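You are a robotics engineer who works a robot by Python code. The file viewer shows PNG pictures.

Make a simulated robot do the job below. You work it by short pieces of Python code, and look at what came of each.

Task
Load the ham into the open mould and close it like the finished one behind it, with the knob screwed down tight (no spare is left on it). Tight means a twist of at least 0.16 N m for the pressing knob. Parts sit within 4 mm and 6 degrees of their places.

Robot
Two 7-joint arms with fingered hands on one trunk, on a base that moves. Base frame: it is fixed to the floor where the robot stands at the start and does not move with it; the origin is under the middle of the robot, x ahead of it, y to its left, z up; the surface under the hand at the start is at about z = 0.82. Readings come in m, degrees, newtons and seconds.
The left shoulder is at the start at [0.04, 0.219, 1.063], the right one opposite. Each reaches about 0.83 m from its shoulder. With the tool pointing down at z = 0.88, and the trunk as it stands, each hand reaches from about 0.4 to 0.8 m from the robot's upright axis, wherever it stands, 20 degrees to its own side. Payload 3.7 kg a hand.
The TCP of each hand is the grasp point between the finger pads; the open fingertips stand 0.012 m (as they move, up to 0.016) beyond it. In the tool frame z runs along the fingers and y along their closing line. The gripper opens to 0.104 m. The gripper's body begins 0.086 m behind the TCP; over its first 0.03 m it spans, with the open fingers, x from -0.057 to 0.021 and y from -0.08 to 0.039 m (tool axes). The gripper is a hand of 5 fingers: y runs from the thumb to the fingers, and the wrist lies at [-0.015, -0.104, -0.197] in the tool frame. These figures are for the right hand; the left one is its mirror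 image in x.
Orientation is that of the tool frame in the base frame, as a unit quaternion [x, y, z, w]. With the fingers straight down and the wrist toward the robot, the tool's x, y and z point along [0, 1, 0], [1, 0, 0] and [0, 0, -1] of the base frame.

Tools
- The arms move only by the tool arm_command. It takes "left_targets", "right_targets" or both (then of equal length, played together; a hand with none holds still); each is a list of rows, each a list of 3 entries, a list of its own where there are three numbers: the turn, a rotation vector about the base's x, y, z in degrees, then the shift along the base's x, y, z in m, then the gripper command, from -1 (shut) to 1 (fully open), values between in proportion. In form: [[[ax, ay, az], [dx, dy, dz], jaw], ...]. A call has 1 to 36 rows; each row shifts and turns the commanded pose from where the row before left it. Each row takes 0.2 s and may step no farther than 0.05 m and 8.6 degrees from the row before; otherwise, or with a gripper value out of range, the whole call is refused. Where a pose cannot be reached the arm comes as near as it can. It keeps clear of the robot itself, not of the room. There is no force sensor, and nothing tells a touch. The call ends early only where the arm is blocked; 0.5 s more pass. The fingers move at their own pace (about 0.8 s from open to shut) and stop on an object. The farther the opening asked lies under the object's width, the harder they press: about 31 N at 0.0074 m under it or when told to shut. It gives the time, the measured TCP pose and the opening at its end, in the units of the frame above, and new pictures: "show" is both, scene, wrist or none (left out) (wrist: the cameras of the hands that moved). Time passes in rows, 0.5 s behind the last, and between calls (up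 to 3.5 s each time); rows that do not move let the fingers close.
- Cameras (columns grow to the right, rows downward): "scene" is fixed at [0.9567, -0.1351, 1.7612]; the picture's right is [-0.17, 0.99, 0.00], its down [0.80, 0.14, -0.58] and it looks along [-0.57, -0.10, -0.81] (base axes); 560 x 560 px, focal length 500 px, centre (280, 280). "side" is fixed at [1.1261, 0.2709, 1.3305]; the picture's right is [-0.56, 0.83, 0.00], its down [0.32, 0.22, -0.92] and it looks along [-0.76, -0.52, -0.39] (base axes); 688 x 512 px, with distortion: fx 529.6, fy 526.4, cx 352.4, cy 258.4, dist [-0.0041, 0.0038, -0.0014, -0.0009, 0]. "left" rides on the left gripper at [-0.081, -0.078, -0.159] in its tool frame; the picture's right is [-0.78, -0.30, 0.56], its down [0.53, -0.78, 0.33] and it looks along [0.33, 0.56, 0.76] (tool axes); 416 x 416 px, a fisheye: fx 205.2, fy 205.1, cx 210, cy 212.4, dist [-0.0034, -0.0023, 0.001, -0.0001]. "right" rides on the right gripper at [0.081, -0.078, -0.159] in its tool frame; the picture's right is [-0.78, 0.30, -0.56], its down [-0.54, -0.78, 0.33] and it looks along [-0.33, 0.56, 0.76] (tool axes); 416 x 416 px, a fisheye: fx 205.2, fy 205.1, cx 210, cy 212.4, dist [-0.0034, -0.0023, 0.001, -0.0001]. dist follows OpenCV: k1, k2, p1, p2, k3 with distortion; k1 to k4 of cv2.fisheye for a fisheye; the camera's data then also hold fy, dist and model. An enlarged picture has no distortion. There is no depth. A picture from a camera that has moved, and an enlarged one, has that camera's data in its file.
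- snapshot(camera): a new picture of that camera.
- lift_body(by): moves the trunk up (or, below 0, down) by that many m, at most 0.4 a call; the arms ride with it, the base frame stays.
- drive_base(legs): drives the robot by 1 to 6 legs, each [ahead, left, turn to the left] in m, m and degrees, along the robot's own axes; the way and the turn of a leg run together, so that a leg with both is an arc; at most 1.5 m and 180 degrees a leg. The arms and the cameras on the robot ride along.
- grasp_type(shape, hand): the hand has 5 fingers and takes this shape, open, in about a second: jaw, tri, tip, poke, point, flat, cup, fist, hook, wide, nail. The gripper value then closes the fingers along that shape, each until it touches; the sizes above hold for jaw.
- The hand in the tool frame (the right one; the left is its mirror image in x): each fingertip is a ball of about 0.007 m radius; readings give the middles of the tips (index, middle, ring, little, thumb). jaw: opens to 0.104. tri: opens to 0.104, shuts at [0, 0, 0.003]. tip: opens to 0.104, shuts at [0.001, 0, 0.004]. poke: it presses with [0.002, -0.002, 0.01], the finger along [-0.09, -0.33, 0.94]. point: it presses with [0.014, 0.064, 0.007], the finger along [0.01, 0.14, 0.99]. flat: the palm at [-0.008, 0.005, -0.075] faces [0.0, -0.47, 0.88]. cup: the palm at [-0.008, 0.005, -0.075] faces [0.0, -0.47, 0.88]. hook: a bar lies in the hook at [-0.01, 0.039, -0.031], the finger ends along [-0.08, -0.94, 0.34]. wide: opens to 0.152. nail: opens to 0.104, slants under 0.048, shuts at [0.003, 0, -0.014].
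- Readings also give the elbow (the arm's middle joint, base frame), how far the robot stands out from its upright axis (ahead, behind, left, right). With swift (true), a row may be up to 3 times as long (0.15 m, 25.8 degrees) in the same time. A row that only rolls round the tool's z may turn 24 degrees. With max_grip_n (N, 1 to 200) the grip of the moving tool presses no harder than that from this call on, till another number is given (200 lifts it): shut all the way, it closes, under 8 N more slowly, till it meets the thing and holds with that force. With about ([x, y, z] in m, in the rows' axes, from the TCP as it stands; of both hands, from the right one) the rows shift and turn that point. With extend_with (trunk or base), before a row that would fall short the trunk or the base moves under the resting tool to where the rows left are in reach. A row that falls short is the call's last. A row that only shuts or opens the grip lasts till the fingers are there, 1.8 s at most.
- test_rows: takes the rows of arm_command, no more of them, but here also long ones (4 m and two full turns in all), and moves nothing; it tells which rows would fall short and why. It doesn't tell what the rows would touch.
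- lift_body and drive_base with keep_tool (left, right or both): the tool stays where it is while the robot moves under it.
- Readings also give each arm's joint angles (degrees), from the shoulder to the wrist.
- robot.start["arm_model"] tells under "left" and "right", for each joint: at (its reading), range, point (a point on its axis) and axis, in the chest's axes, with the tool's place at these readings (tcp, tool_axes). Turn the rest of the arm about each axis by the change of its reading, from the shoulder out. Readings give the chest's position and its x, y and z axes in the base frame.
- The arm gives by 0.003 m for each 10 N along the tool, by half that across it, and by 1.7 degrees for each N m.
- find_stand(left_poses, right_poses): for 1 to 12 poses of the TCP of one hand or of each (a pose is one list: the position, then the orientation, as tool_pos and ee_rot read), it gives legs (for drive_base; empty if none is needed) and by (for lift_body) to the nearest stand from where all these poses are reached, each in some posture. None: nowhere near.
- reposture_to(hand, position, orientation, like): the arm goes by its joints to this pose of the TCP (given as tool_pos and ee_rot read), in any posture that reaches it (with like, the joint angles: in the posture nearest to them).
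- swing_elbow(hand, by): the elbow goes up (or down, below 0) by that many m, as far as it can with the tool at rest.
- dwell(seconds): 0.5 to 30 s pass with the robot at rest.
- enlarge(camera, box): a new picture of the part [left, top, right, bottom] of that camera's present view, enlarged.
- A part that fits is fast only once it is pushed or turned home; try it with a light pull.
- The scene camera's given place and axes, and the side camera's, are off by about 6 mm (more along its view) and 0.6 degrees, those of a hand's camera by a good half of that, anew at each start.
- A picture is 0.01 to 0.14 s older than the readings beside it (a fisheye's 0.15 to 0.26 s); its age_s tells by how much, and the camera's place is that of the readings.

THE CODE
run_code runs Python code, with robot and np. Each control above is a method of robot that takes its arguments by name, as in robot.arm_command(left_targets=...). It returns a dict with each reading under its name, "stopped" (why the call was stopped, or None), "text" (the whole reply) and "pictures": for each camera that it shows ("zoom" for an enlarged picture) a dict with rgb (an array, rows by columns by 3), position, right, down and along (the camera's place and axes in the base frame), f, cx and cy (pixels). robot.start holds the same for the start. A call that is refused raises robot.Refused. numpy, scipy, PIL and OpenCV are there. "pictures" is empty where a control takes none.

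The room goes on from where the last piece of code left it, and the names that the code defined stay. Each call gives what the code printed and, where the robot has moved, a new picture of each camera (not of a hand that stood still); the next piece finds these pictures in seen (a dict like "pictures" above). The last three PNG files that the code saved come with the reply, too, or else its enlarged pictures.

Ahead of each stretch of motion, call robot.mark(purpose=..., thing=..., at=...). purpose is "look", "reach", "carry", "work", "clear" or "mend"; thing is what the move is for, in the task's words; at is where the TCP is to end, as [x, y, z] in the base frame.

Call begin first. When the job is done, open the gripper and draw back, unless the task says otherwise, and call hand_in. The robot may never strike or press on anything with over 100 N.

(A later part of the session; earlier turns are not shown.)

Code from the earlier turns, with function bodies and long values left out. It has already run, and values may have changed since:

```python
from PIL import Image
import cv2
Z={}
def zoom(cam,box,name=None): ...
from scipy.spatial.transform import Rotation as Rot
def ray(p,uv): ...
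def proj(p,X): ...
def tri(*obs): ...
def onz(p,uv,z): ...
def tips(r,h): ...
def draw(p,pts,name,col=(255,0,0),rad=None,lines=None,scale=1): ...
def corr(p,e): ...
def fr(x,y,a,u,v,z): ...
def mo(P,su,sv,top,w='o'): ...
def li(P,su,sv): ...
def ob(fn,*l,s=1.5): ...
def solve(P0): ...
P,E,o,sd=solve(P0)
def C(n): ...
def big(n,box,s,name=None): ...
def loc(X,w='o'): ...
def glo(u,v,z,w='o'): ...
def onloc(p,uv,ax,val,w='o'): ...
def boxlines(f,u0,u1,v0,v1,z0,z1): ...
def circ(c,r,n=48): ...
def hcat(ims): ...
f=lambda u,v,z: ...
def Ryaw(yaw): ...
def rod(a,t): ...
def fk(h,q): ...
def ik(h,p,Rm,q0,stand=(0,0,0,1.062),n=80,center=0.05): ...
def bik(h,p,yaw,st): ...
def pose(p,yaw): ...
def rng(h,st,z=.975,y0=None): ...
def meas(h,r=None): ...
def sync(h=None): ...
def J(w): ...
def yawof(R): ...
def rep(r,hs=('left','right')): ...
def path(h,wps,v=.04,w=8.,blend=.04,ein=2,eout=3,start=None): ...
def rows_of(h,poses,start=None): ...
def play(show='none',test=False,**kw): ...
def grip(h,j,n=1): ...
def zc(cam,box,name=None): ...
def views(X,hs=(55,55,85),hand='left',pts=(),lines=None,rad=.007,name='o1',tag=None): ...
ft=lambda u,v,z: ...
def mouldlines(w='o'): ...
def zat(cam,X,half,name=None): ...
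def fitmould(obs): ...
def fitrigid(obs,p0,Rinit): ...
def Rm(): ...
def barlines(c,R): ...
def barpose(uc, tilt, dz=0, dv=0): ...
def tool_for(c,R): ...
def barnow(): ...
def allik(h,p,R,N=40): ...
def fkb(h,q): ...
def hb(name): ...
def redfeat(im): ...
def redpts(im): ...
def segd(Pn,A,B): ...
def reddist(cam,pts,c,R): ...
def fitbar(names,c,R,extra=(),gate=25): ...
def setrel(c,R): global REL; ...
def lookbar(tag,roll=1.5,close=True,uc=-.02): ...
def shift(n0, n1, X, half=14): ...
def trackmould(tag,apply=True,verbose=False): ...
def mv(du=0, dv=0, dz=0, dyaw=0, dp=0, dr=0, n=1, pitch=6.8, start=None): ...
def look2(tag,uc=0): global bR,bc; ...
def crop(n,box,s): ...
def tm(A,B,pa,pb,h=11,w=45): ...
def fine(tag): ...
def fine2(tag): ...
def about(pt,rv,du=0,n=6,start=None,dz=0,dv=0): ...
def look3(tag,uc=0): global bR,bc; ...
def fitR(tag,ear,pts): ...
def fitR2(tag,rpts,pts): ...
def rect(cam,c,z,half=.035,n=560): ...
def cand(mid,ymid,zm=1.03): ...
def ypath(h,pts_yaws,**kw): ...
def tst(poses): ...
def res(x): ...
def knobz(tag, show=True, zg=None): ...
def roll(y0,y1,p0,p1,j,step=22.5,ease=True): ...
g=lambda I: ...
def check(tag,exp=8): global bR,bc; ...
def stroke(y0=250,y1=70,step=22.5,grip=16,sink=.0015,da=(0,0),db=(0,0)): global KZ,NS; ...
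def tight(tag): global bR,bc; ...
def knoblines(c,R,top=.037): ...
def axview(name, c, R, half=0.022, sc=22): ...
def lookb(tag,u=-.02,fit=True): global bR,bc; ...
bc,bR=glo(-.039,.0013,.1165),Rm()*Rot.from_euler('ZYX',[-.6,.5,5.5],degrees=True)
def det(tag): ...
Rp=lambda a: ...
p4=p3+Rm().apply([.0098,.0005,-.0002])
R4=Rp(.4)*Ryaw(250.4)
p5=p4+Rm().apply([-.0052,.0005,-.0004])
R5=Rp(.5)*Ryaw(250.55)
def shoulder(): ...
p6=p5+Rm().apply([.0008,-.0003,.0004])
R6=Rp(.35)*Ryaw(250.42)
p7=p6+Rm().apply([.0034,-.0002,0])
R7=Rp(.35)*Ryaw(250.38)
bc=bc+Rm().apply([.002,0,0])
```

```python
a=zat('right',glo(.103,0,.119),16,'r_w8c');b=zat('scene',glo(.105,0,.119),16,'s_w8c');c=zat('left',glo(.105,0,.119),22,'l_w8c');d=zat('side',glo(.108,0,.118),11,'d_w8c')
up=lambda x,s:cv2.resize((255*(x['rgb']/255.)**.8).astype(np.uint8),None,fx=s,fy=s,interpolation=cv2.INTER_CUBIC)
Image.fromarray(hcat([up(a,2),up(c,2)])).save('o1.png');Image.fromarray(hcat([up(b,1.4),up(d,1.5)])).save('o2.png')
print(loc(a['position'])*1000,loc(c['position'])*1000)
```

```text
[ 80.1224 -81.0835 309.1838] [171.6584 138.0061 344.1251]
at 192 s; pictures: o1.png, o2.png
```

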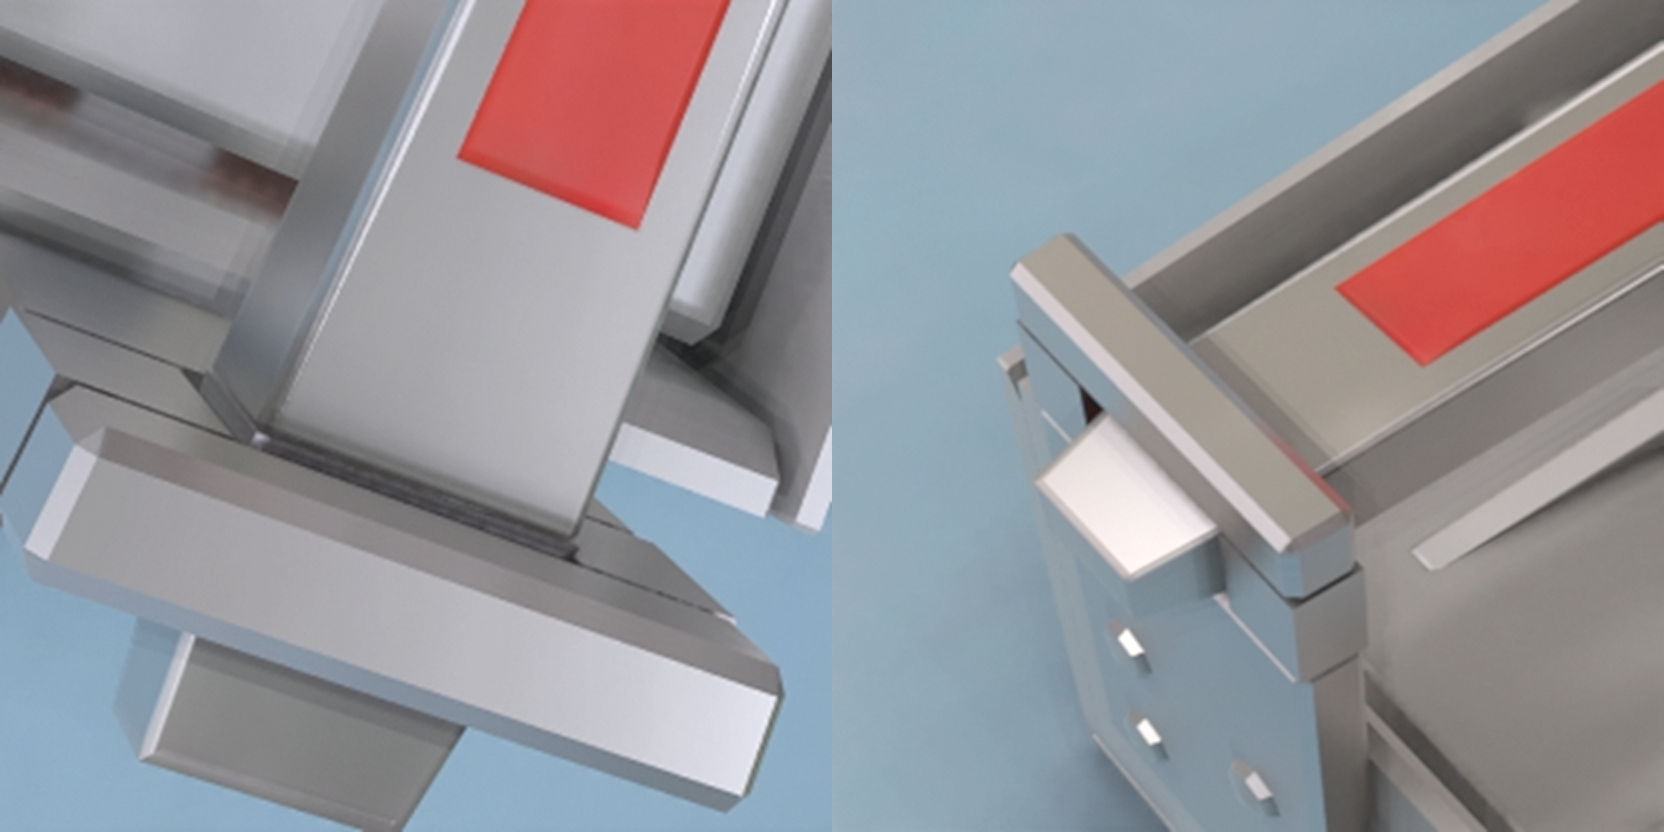

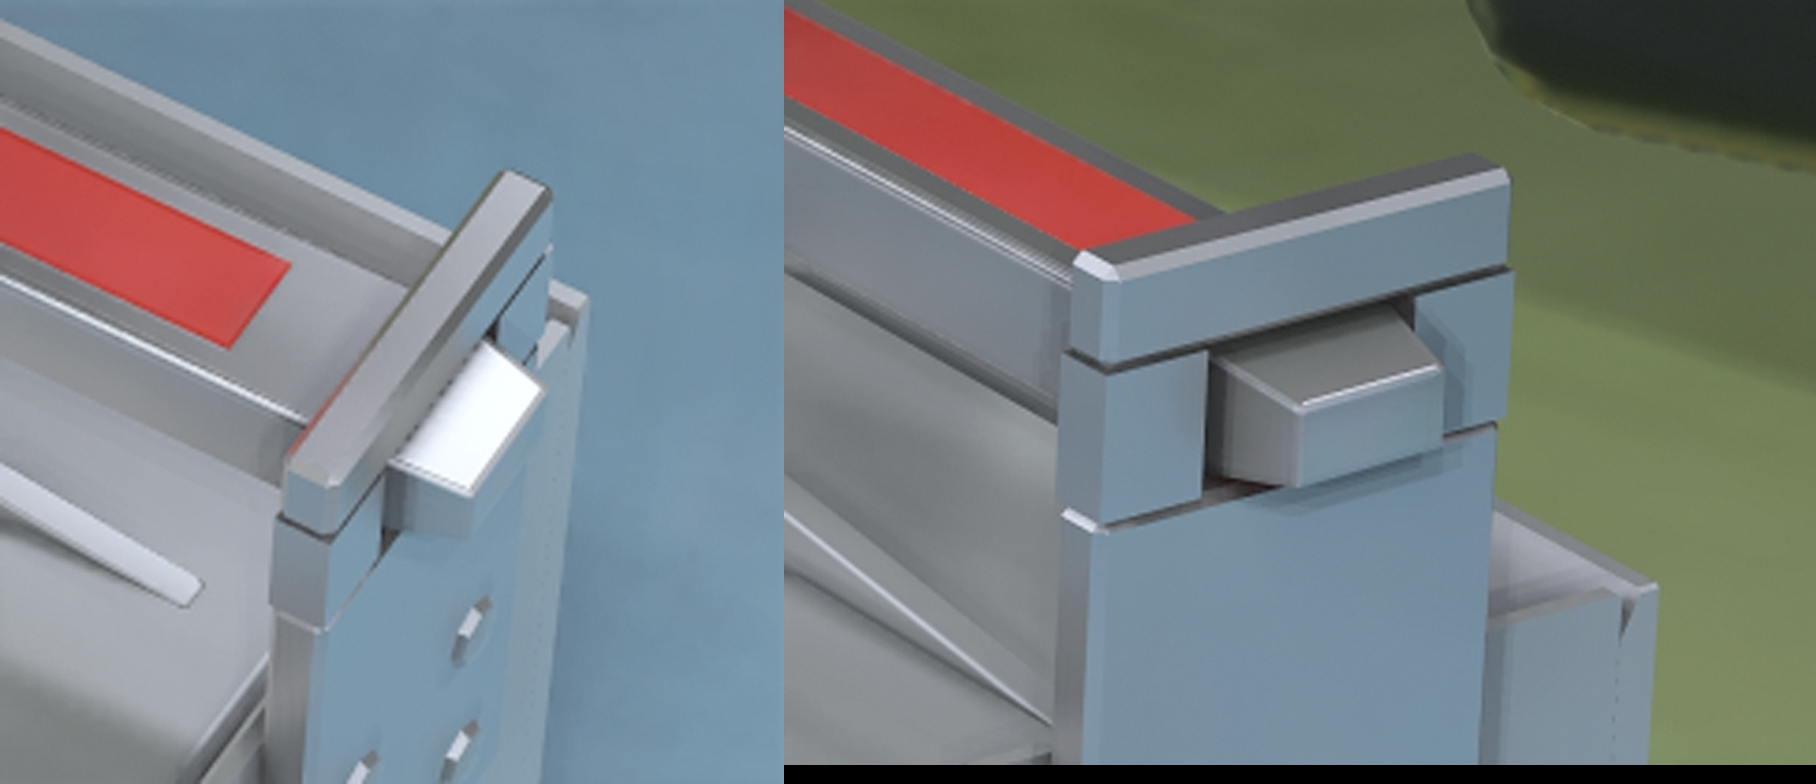

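```python
p8=p7+Rm().apply([-.0028,-.0004,.0001]);R8_=Rp(.33)*Ryaw(250.28)
robot.mark(purpose='mend',thing='bar',at=list(p8))
r=play(right=[(p8,R8_,-1)])
lookb('w9');shoulder()
def rc(tag):
    a=zat('right',glo(.103,0,.119),16,'r_'+tag+'c');d=zat('side',glo(.108,0,.118),11,'d_'+tag+'c')
    Image.fromarray(hcat([up(a,2),up(d,1.5)])).save('o2.png')
rc('w9')
```

```text
t 192.7 stopped None base [-0.0406, -0.1892, 4.8] chest z 1.0634
right [ 0.2546 -0.2764  0.9684] yaw -109.45 z [-0.0014 -0.0079 -1.    ] open 0.0352 q [120.8, 18.2, -100.6, 115.4, 133.3, -111.6, -152.6] 
   err mm [-1.1785 -1.1179 -1.3   ] deg [-0.1457 -0.0457  0.2683] 
   tips [[0.01, 0.0256, 0.0035], [-0.0084, 0.0247, 0.0037], [-0.0244, -0.0036, -0.0649], [-0.0374, -0.006, -0.0711], [0.0006, -0.028, 0.0029]]
mould n 16 med res 0.15 moved u,v mm [ 0. -0.] deg -0.00 [ 0.259  -0.2682  1.1828]
n [448, 526] rms 0.68 centre [ -9.9   1.3 116.3] yaw,pitch,roll [-0.13  0.09  6.46]
  front tip [115.1   1.  116.1] rear tip [-134.9    1.6  116.5]
n [448, 526] rms 0.68 centre [ -9.9   1.3 116.3] yaw,pitch,roll [-0.13  0.09  6.46]
  front tip [115.1   1.  116.1] rear tip [-134.9    1.6  116.5]
SHOULDER u 101.1  dv 0.21 dz -0.25 (from the slot middle)
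at 193 s; pictures: scene, side, o1.png, o2.png
```

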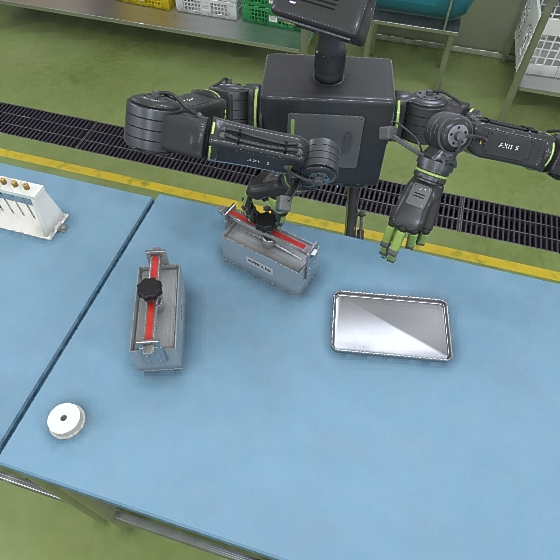

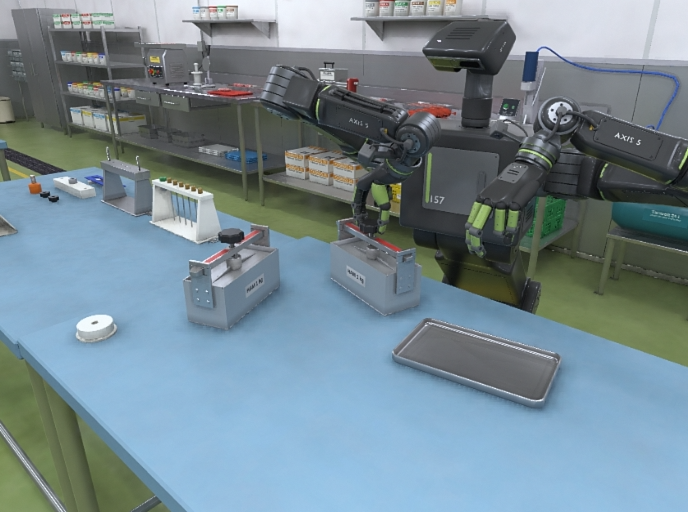

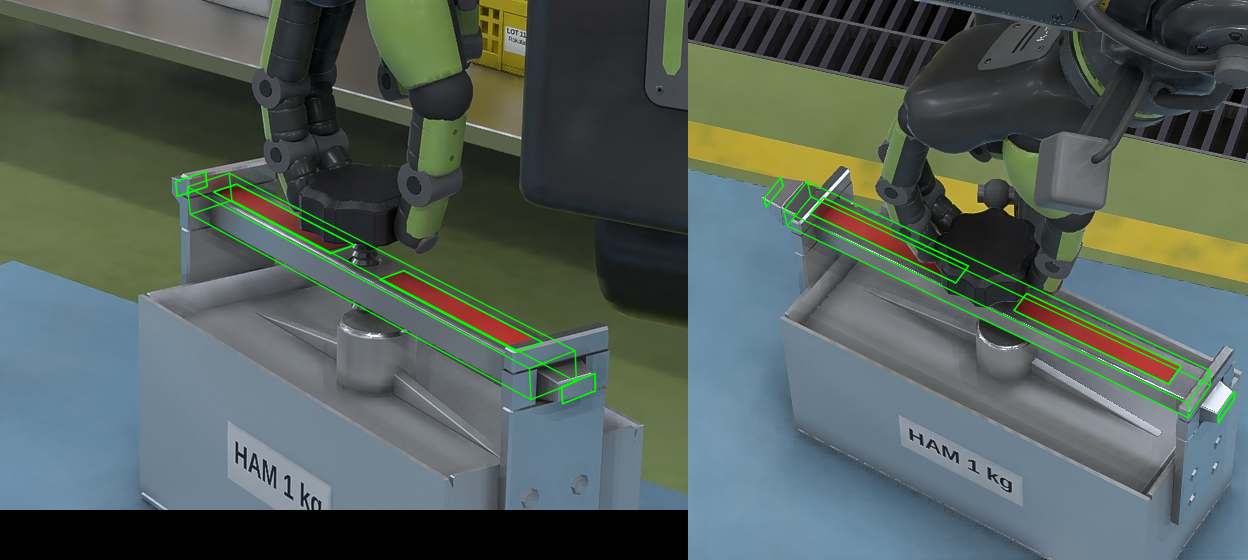

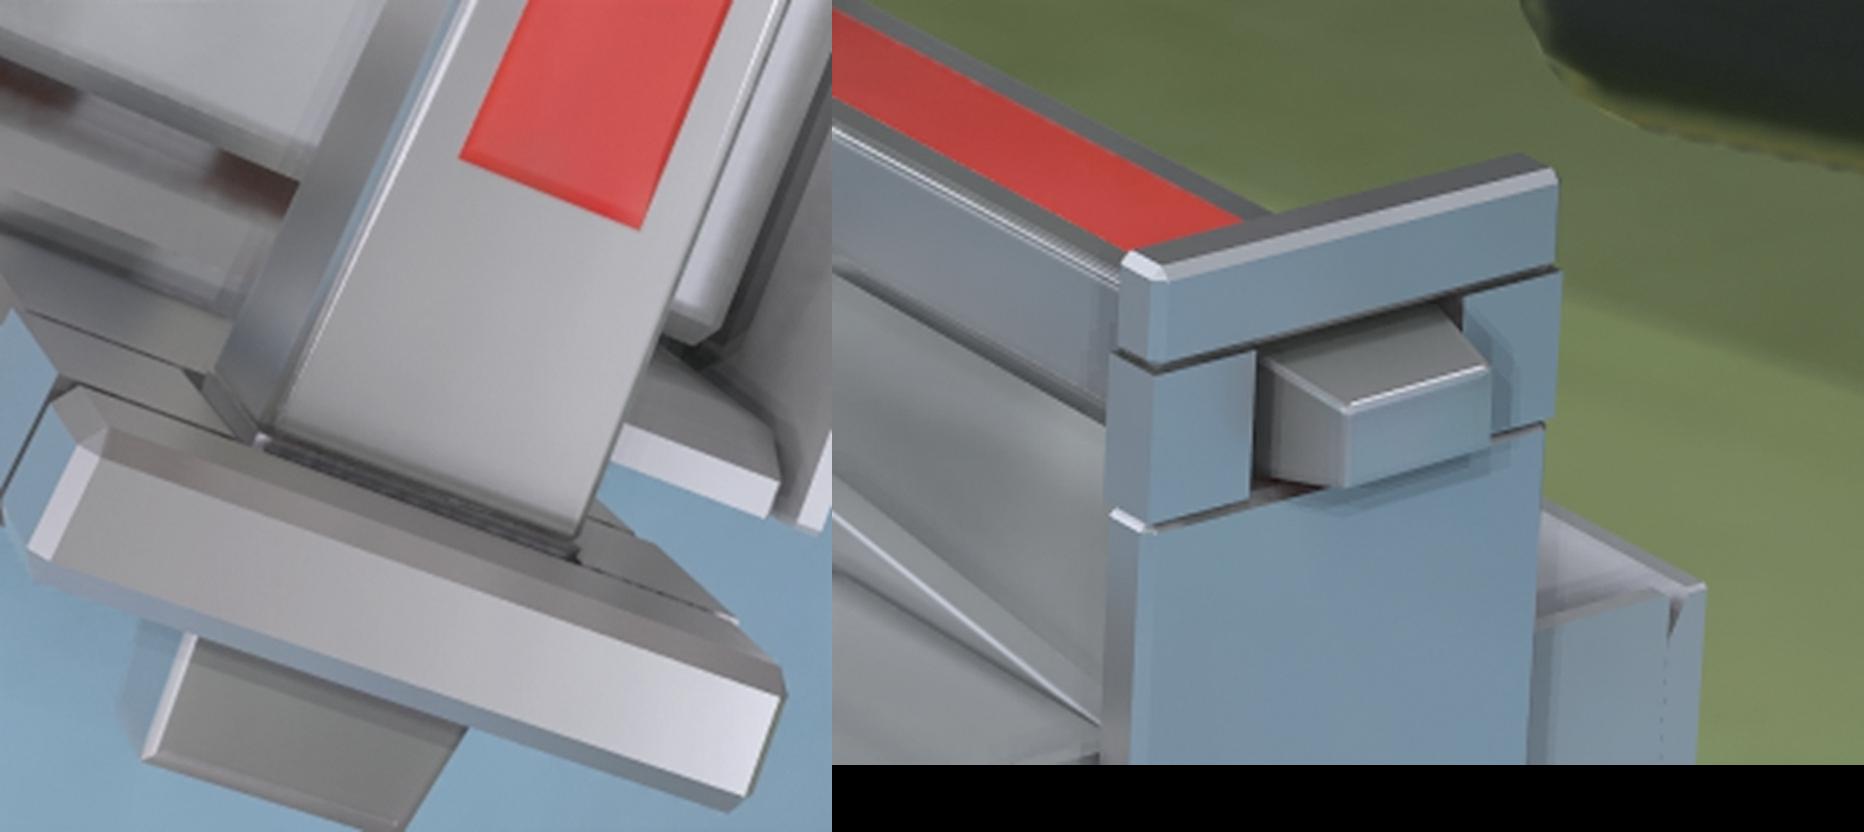

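```python
p9=p8+Rm().apply([-.0011,-.0001,0])
robot.mark(purpose='mend',thing='bar',at=list(p9))
r=play(right=[(p9,R8_,-1)])
lookb('w10');shoulder();rc('w10')
```

```text
t 193.2 stopped None base [-0.0405, -0.1892, 4.8] chest z 1.0633
right [ 0.255  -0.2765  0.9687] yaw -109.81 z [-0.0053 -0.0072 -1.    ] open 0.0352 q [120.8, 18.3, -100.7, 115.2, 133.5, -111.6, -152.5] 
   err mm [-0.4549 -0.1618 -1.    ] deg [-0.107   0.1792 -0.0905] 
   tips [[0.0081, 0.0262, 0.0042], [-0.0084, 0.0247, 0.0037], [-0.0244, -0.0036, -0.0649], [-0.0374, -0.006, -0.0711], [0.0006, -0.028, 0.0029]]
mould n 17 med res 0.16 moved u,v mm [-0.01 -0.02] deg 0.01 [ 0.259  -0.2682  1.183 ]
n [445, 521] rms 0.69 centre [ -9.6   1.5 116.2] yaw,pitch,roll [-0.87 -0.02  6.75]
  front tip [115.3  -0.4 116.2] rear tip [-134.6    3.4  116.1]
n [445, 521] rms 0.69 centre [ -9.6   1.5 116.2] yaw,pitch,roll [-0.87 -0.02  6.75]
  front tip [115.3  -0.4 116.2] rear tip [-134.6    3.4  116.1]
SHOULDER u 101.4  dv -1.07 dz -0.20 (from the slot middle)
at 193 s; pictures: scene, side, o1.png, o2.png
```

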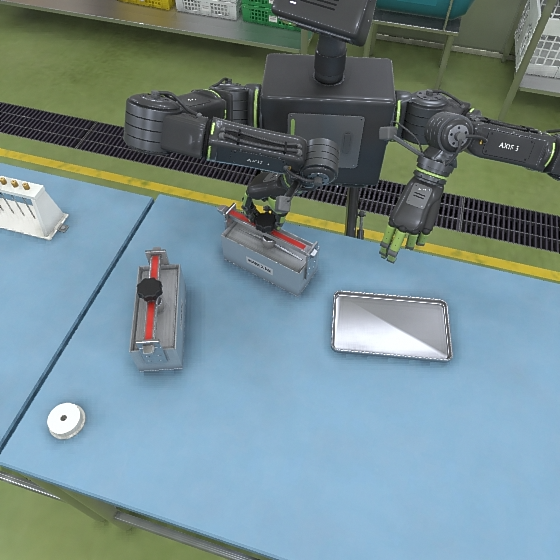

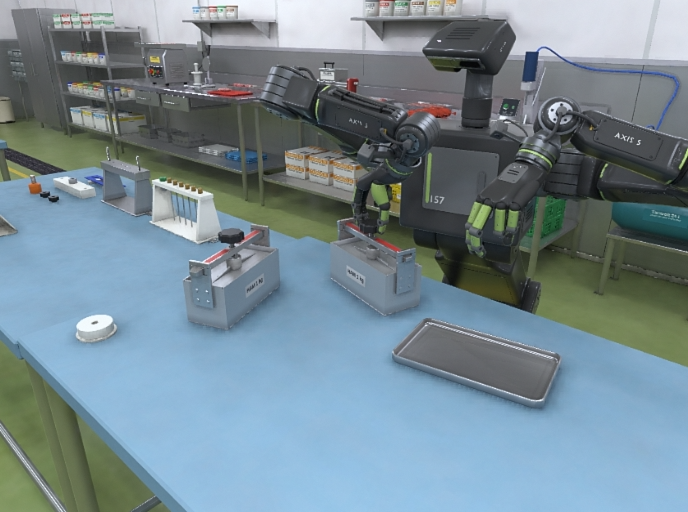

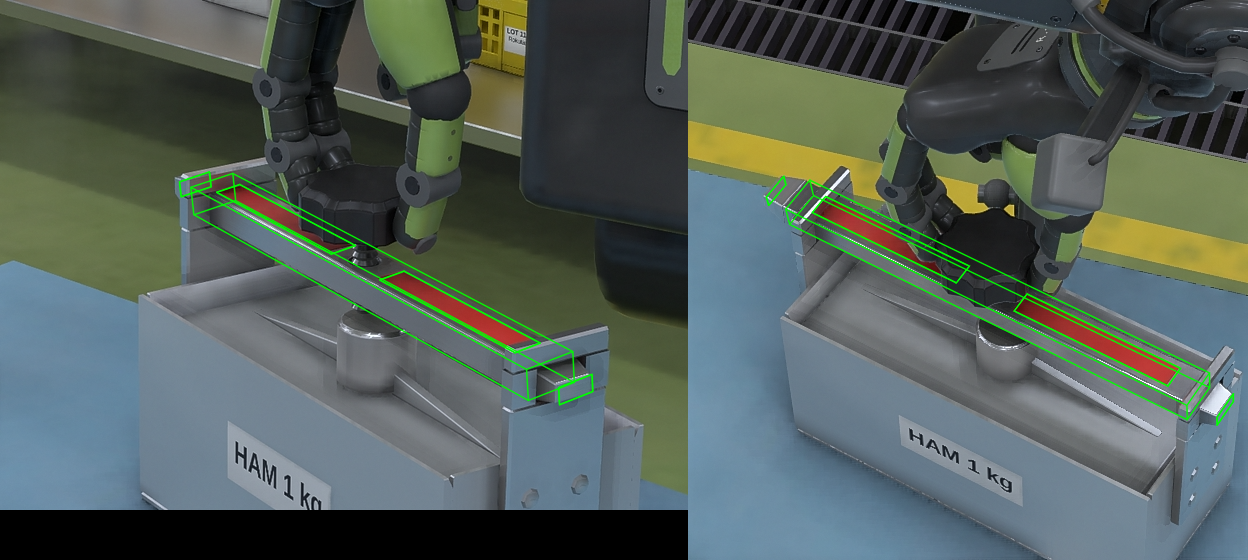

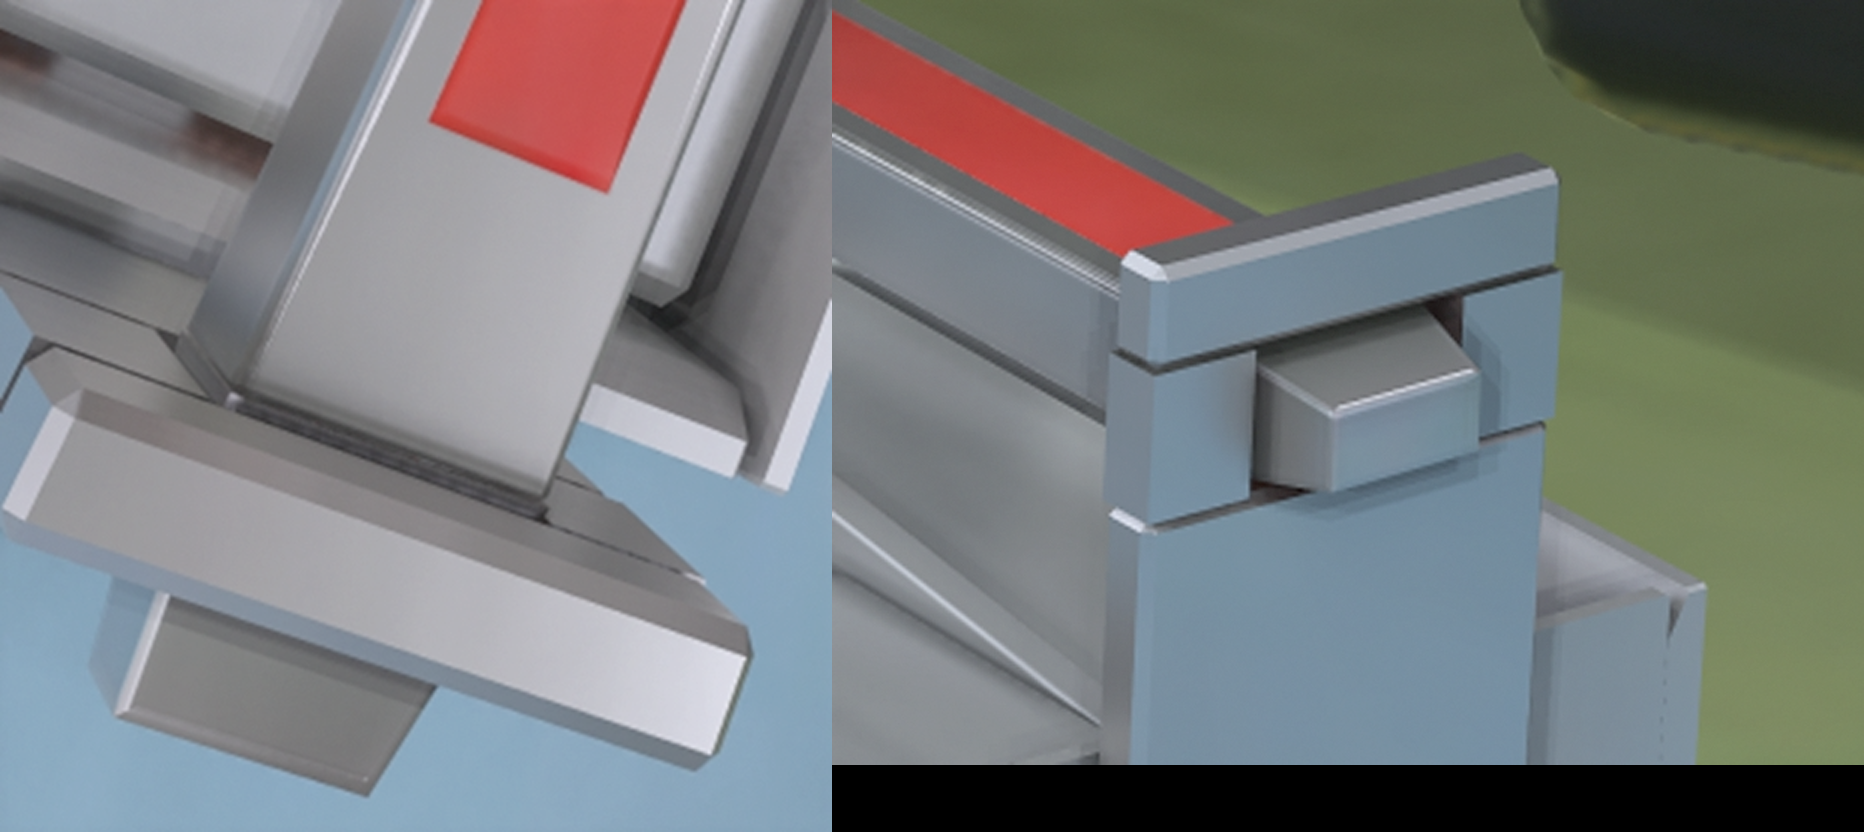

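```python
s=robot.snapshot(camera='right');print({k:v for k,v in s['pictures']['right'].items() if k in('age_s',)},s.get('time'),s['text'][:300])
lookb('w11');shoulder();rc('w11')
```

```text
{'age_s': 0.232} None taken
mould n 17 med res 0.16 moved u,v mm [-0.  0.] deg -0.00 [ 0.259  -0.2682  1.183 ]
n [446, 520] rms 0.69 centre [ -9.8   1.5 116.2] yaw,pitch,roll [-0.87 -0.02  6.78]
  front tip [115.2  -0.4 116.2] rear tip [-134.8    3.4  116.1]
n [446, 520] rms 0.69 centre [ -9.8   1.5 116.2] yaw,pitch,roll [-0.87 -0.02  6.78]
  front tip [115.2  -0.4 116.2] rear tip [-134.8    3.4  116.1]
SHOULDER u 101.2  dv -1.05 dz -0.20 (from the slot middle)
at 193 s; pictures: o1.png, o2.png
```

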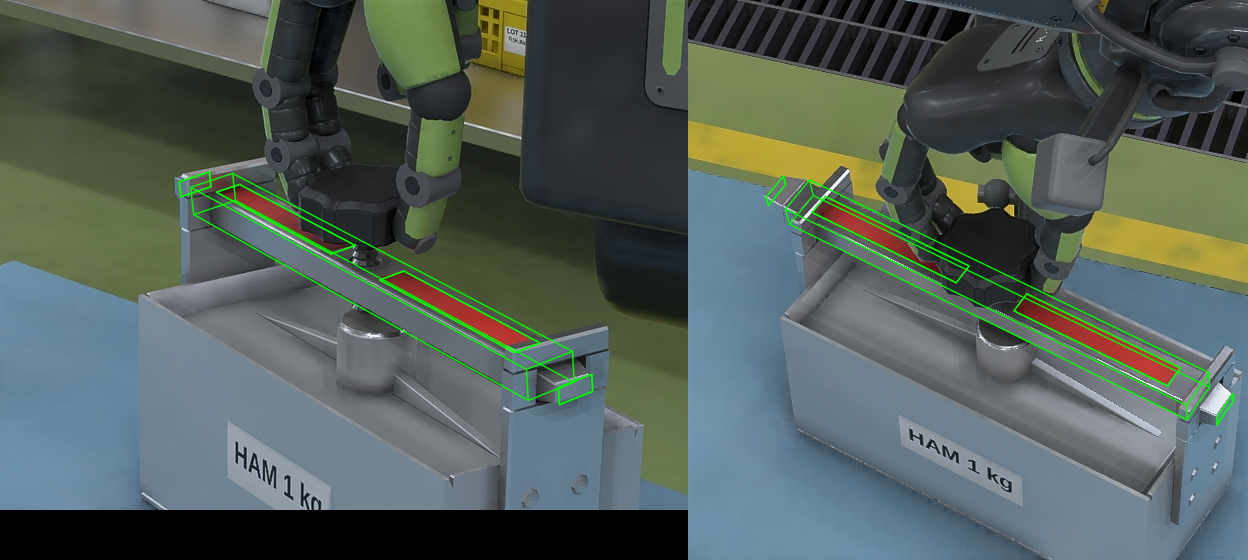

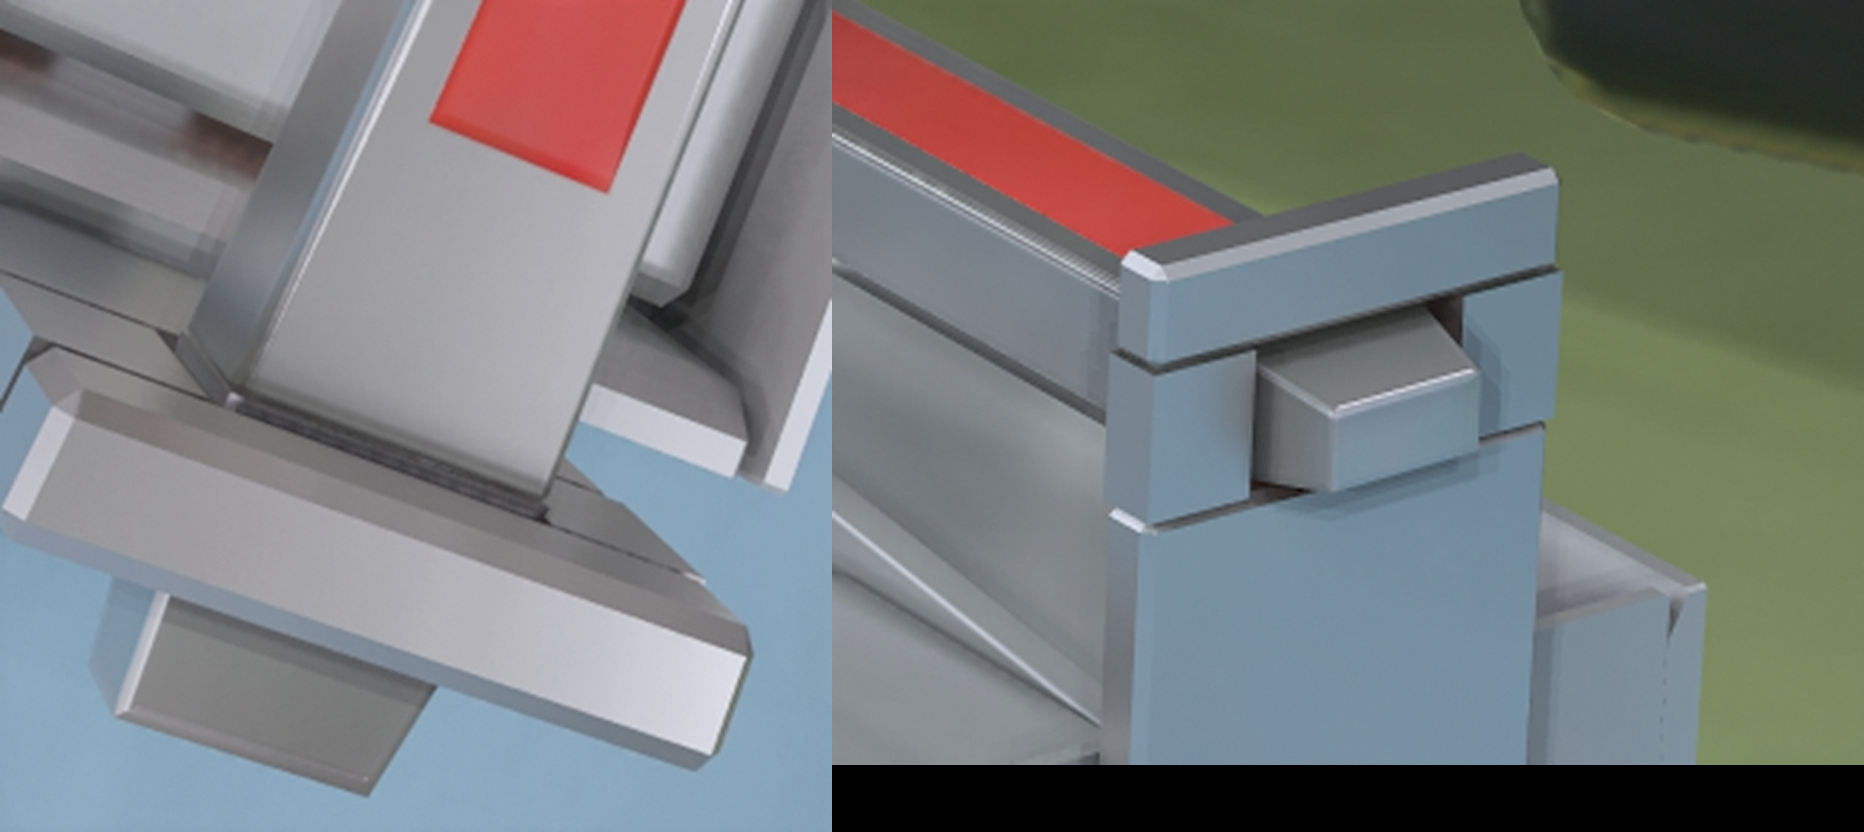

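```python
ks=[k[2:] for k in Z if k.startswith('d_') and 's_'+k[2:] in Z];print(ks)
import io,contextlib
Psave=dict(P);RES={}
for k in [k for k in ks if (k.startswith('t') and k.endswith('w'))]+['pre','w4','w5','w7','w8','w9','w10']:
    try:
        with contextlib.redirect_stdout(io.StringIO()):
            if k[0] in 'tp' or k=='w4': P.update(ox=.2571,oy=-.2721,oa=1.1818)
            else: P.update(Psave)
            trackmould(k)
            u0=0 if k[0] in 'tp' else -.01
            c_,R_=glo(u0,.001,.116),Rm()*Rot.from_euler('ZYX',[-.3,0,5.5],degrees=True)
            for g in (15,8): c_,R_=fitbar(['d_'+k,'s_'+k],c_,R_,gate=g)
        uc=loc(c_)[0];f_=loc(c_+R_.apply([.103-uc,0,0]))*1000;b_=loc(c_+R_.apply([-.104-uc,0,0]))*1000
        print(k,'u %.1f'%(uc*1000),'front v,z',f_[1:].round(2),'rear',b_[1:].round(2),'roll %.1f'%(Rm().inv()*R_).as_euler('ZYX',degrees=True)[2])
    except Exception as e: print(k,e)
P.update(Psave)
```

```text
['fin', 'open', 'knob', 'lid', 'ham', 'rh', 'lh', 'fear', 'bar', 'leg', 'h1', 'h2', 'h3', 'h4', 'h5', 'm2', 'l2', 'l3', 'l4', 'b1', 'm3', 'b2', 'b3', 'b4', 'b5', 'drop', 'd3', 'e1', 'e2', 'e3', 'b6', 'b7', 'b8', 'b9', 'b9c', 'b10', 'b10c', 'b11', 'b11c', 'b12', 'b12c', 'b13', 'b13c', 'b14', 'b14c', 'b15', 'b15c', 'b16', 'b16c', 'b17', 'b17c', 'b18', 'b18c', 'b19', 'b19c', 'b20', 'b21', 'b22', 'b23', 'k1', 'm4', 'k2', 'k3', 'k4', 'k5', 'k6', 'k7', 'k8', 'k8w', 't2w', 't3w', 'kx', 't4w', 't5w', 't6w', 't7w', 't8w', 'pre', 'u1w', 'v1', 'fw', 'w1', 'w2', 'w3', 'w4', 'w5', 'w6', 'w7', 'w8', 'w8c', 'w9', 'w10', 'w11']
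t2w u -2.1 front v,z [  0.93 116.1 ] rear [  2.13 116.46] roll 4.0
t3w u -3.0 front v,z [  1.07 116.04] rear [  2.25 116.35] roll 3.7
t4w u -0.1 front v,z [  1.19 115.64] rear [  2.33 116.24] roll 5.5
t5w u -0.9 front v,z [  1.4  115.65] rear [  2.47 116.07] roll 5.4
t6w u -0.3 front v,z [  0.19 115.55] rear [  2.44 116.06] roll 5.3
t7w u -0.2 front v,z [  0.06 115.66] rear [  1.52 116.11] roll 5.5
t8w u -0.1 front v,z [  0.01 115.75] rear [  2.45 116.16] roll 5.5
pre u -0.0 front v,z [ -0.05 115.8 ] rear [  2.37 116.22] roll 5.6
w4 u -10.3 front v,z [ -0.49 116.87] rear [  1.59 116.62] roll 5.6
w5 u -9.6 front v,z [ -0.21 116.96] rear [  1.37 116.67] roll 5.4
w7 u -10.7 front v,z [  1.35 116.26] rear [  1.11 117.01] roll 5.7
w8 u -9.8 front v,z [  1.16 116.12] rear [  1.38 116.7 ] roll 6.2
w9 u -9.9 front v,z [  1.04 116.15] rear [  1.53 116.46] roll 6.5
w10 u -9.6 front v,z [ -0.26 116.2 ] rear [  2.9  116.13] roll 6.8
at 193 s; pictures: none, as the robot has not moved
```

```python
r=robot.dwell(seconds=.5);rep(r,['right'])
def shoulder():
    uc=loc(bc)[0];f_=loc(bc+bR.apply([.103-uc,0,0]))*1000;b_=loc(bc+bR.apply([-.104-uc,0,0]))*1000
    print('BAR u %.1f  front dv %.2f dz %.2f  rear dv %.2f dz %.2f  roll %.1f'%(uc*1000,f_[1]-.7,f_[2]-116.3,b_[1]-1.75,b_[2]-116.7,(Rm().inv()*bR).as_euler('ZYX',degrees=True)[2]-5.5))
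lookb('w12');shoulder();rc('w12')
```

```text
t 193.7 stopped None base [-0.0405, -0.1892, 4.8] chest z 1.0633
right [ 0.2549 -0.2766  0.9688] yaw -109.81 z [-0.0053 -0.0072 -1.    ] open 0.0351 q [120.8, 18.3, -100.6, 115.3, 133.5, -111.6, -152.4] 
   err mm [-0.5549 -0.2618 -0.9   ] deg [-0.107   0.1792 -0.0905] 
   tips [[0.0081, 0.0262, 0.0042], [-0.0084, 0.0247, 0.0037], [-0.0244, -0.0036, -0.0649], [-0.0374, -0.006, -0.0711], [0.0006, -0.028, 0.0029]]
mould n 18 med res 0.14 moved u,v mm [ 0. -0.] deg -0.00 [ 0.259  -0.2682  1.1829]
n [439, 519] rms 0.68 centre [ -9.1   1.3 116.5] yaw,pitch,roll [-0.79  0.    6.81]
  front tip [115.8  -0.4 116.5] rear tip [-134.1    3.   116.6]
n [439, 519] rms 0.68 centre [ -9.1   1.3 116.5] yaw,pitch,roll [-0.79  0.    6.81]
  front tip [115.8  -0.4 116.5] rear tip [-134.1    3.   116.6]
BAR u -9.1  front dv -0.92 dz 0.24  rear dv 0.87 dz -0.15  roll 1.3
at 194 s; pictures: scene, side, o1.png, o2.png
```

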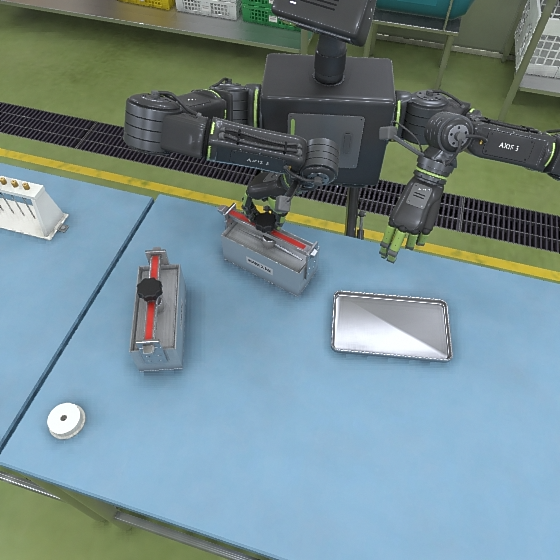

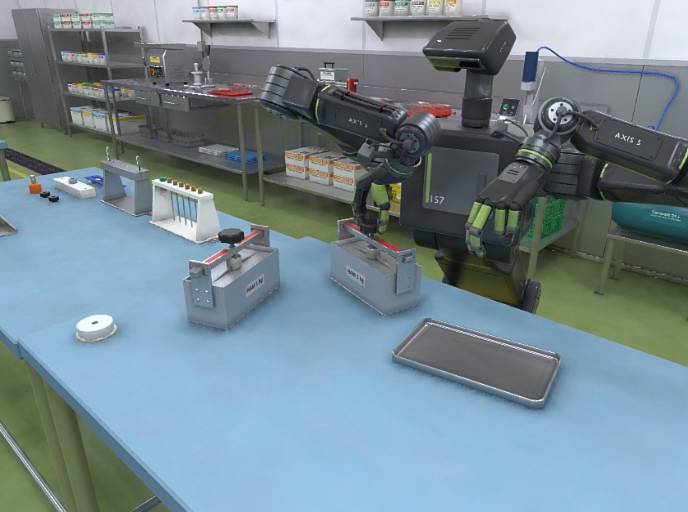

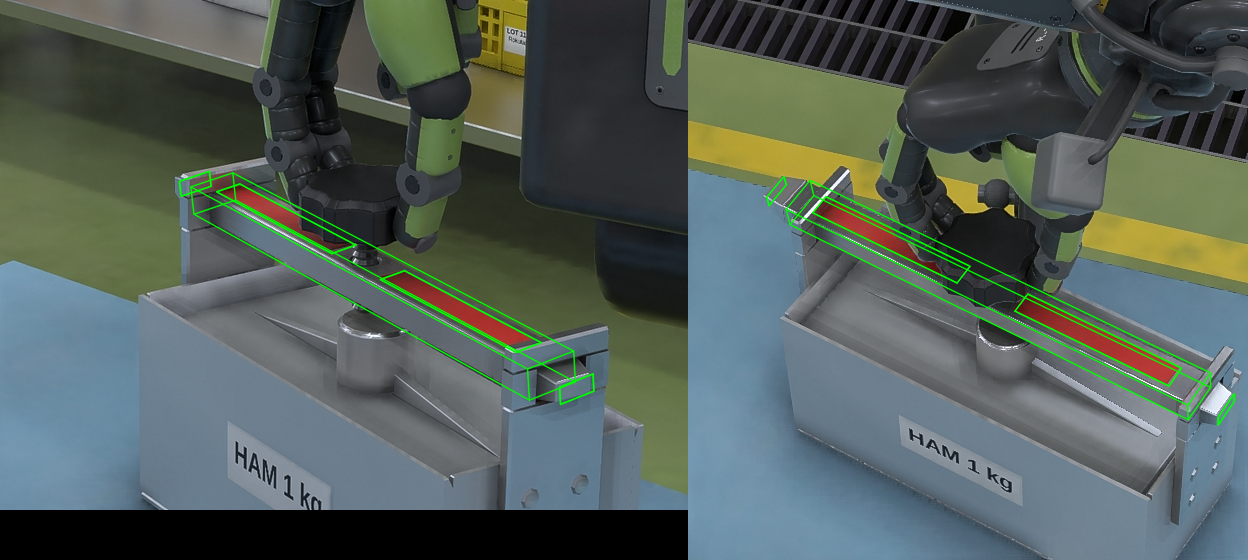

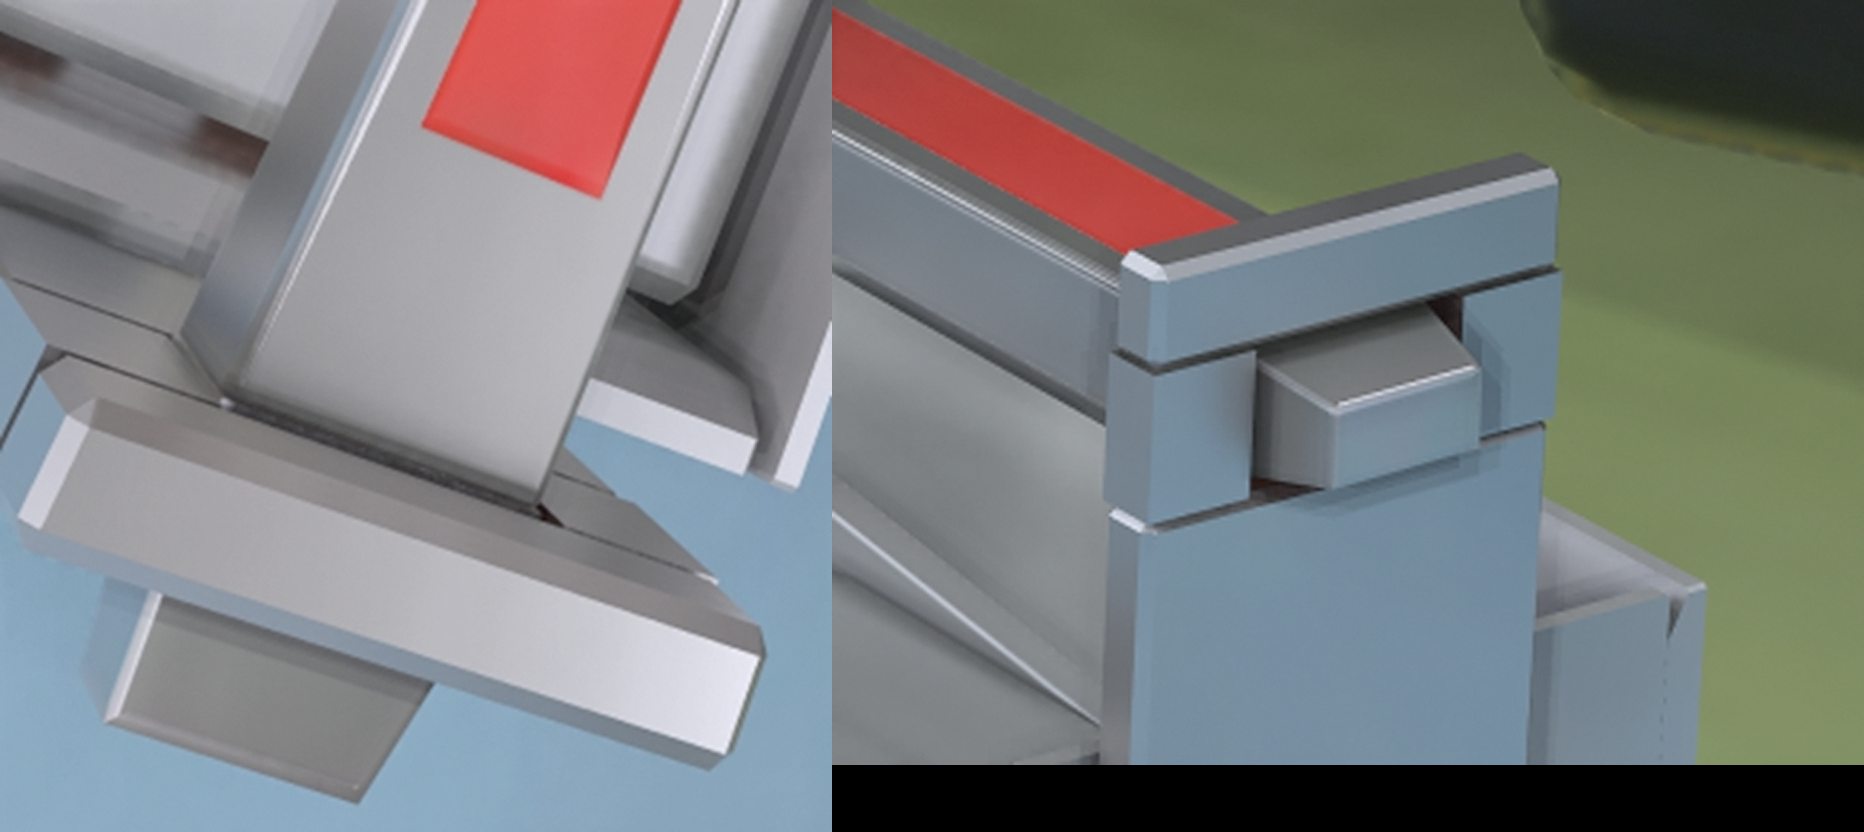

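```python
p10=p9+Rm().apply([.003,.0004,0]);R10=Rp(.33)*Ryaw(250.4)
robot.mark(purpose='mend',thing='bar',at=list(p10))
r=play(right=[(p9+Rm().apply([.0008,.0003,0]),R10,-1),(p10,R10,-1),(p10,R10,-1)])
bc=bc+Rm().apply([.002,0,0])
lookb('w13');shoulder();rc('w13')
```

```text
t 194.3 stopped None base [-0.0405, -0.1893, 4.8] chest z 1.0634
right [ 0.2566 -0.2725  0.9696] yaw -109.81 z [-0.0053 -0.0072 -1.    ] open 0.0351 q [120.6, 17.7, -100.6, 114.7, 133.4, -111.7, -152.3] 
   err mm [ 0.3806  0.9098 -0.1   ] deg [-0.1075  0.1785 -0.2105] 
   tips [[0.0081, 0.0262, 0.0042], [-0.0084, 0.0247, 0.0037], [-0.0244, -0.0036, -0.0649], [-0.0374, -0.006, -0.0711], [0.0006, -0.028, 0.0029]]
mould n 17 med res 0.19 moved u,v mm [-0.01 -0.01] deg 0.00 [ 0.259  -0.2682  1.1829]
n [441, 536] rms 0.59 centre [ -6.4   1.2 116.4] yaw,pitch,roll [-0.65  0.32  5.8 ]
  front tip [118.6  -0.2 115.7] rear tip [-131.4    2.6  117.1]
n [441, 536] rms 0.59 centre [ -6.4   1.2 116.4] yaw,pitch,roll [-0.65  0.32  5.8 ]
  front tip [118.6  -0.2 115.7] rear tip [-131.4    2.6  117.1]
BAR u -6.4  front dv -0.72 dz -0.51  rear dv 0.57 dz 0.25  roll 0.3
at 194 s; pictures: scene, right, side, o1.png, o2.png
```

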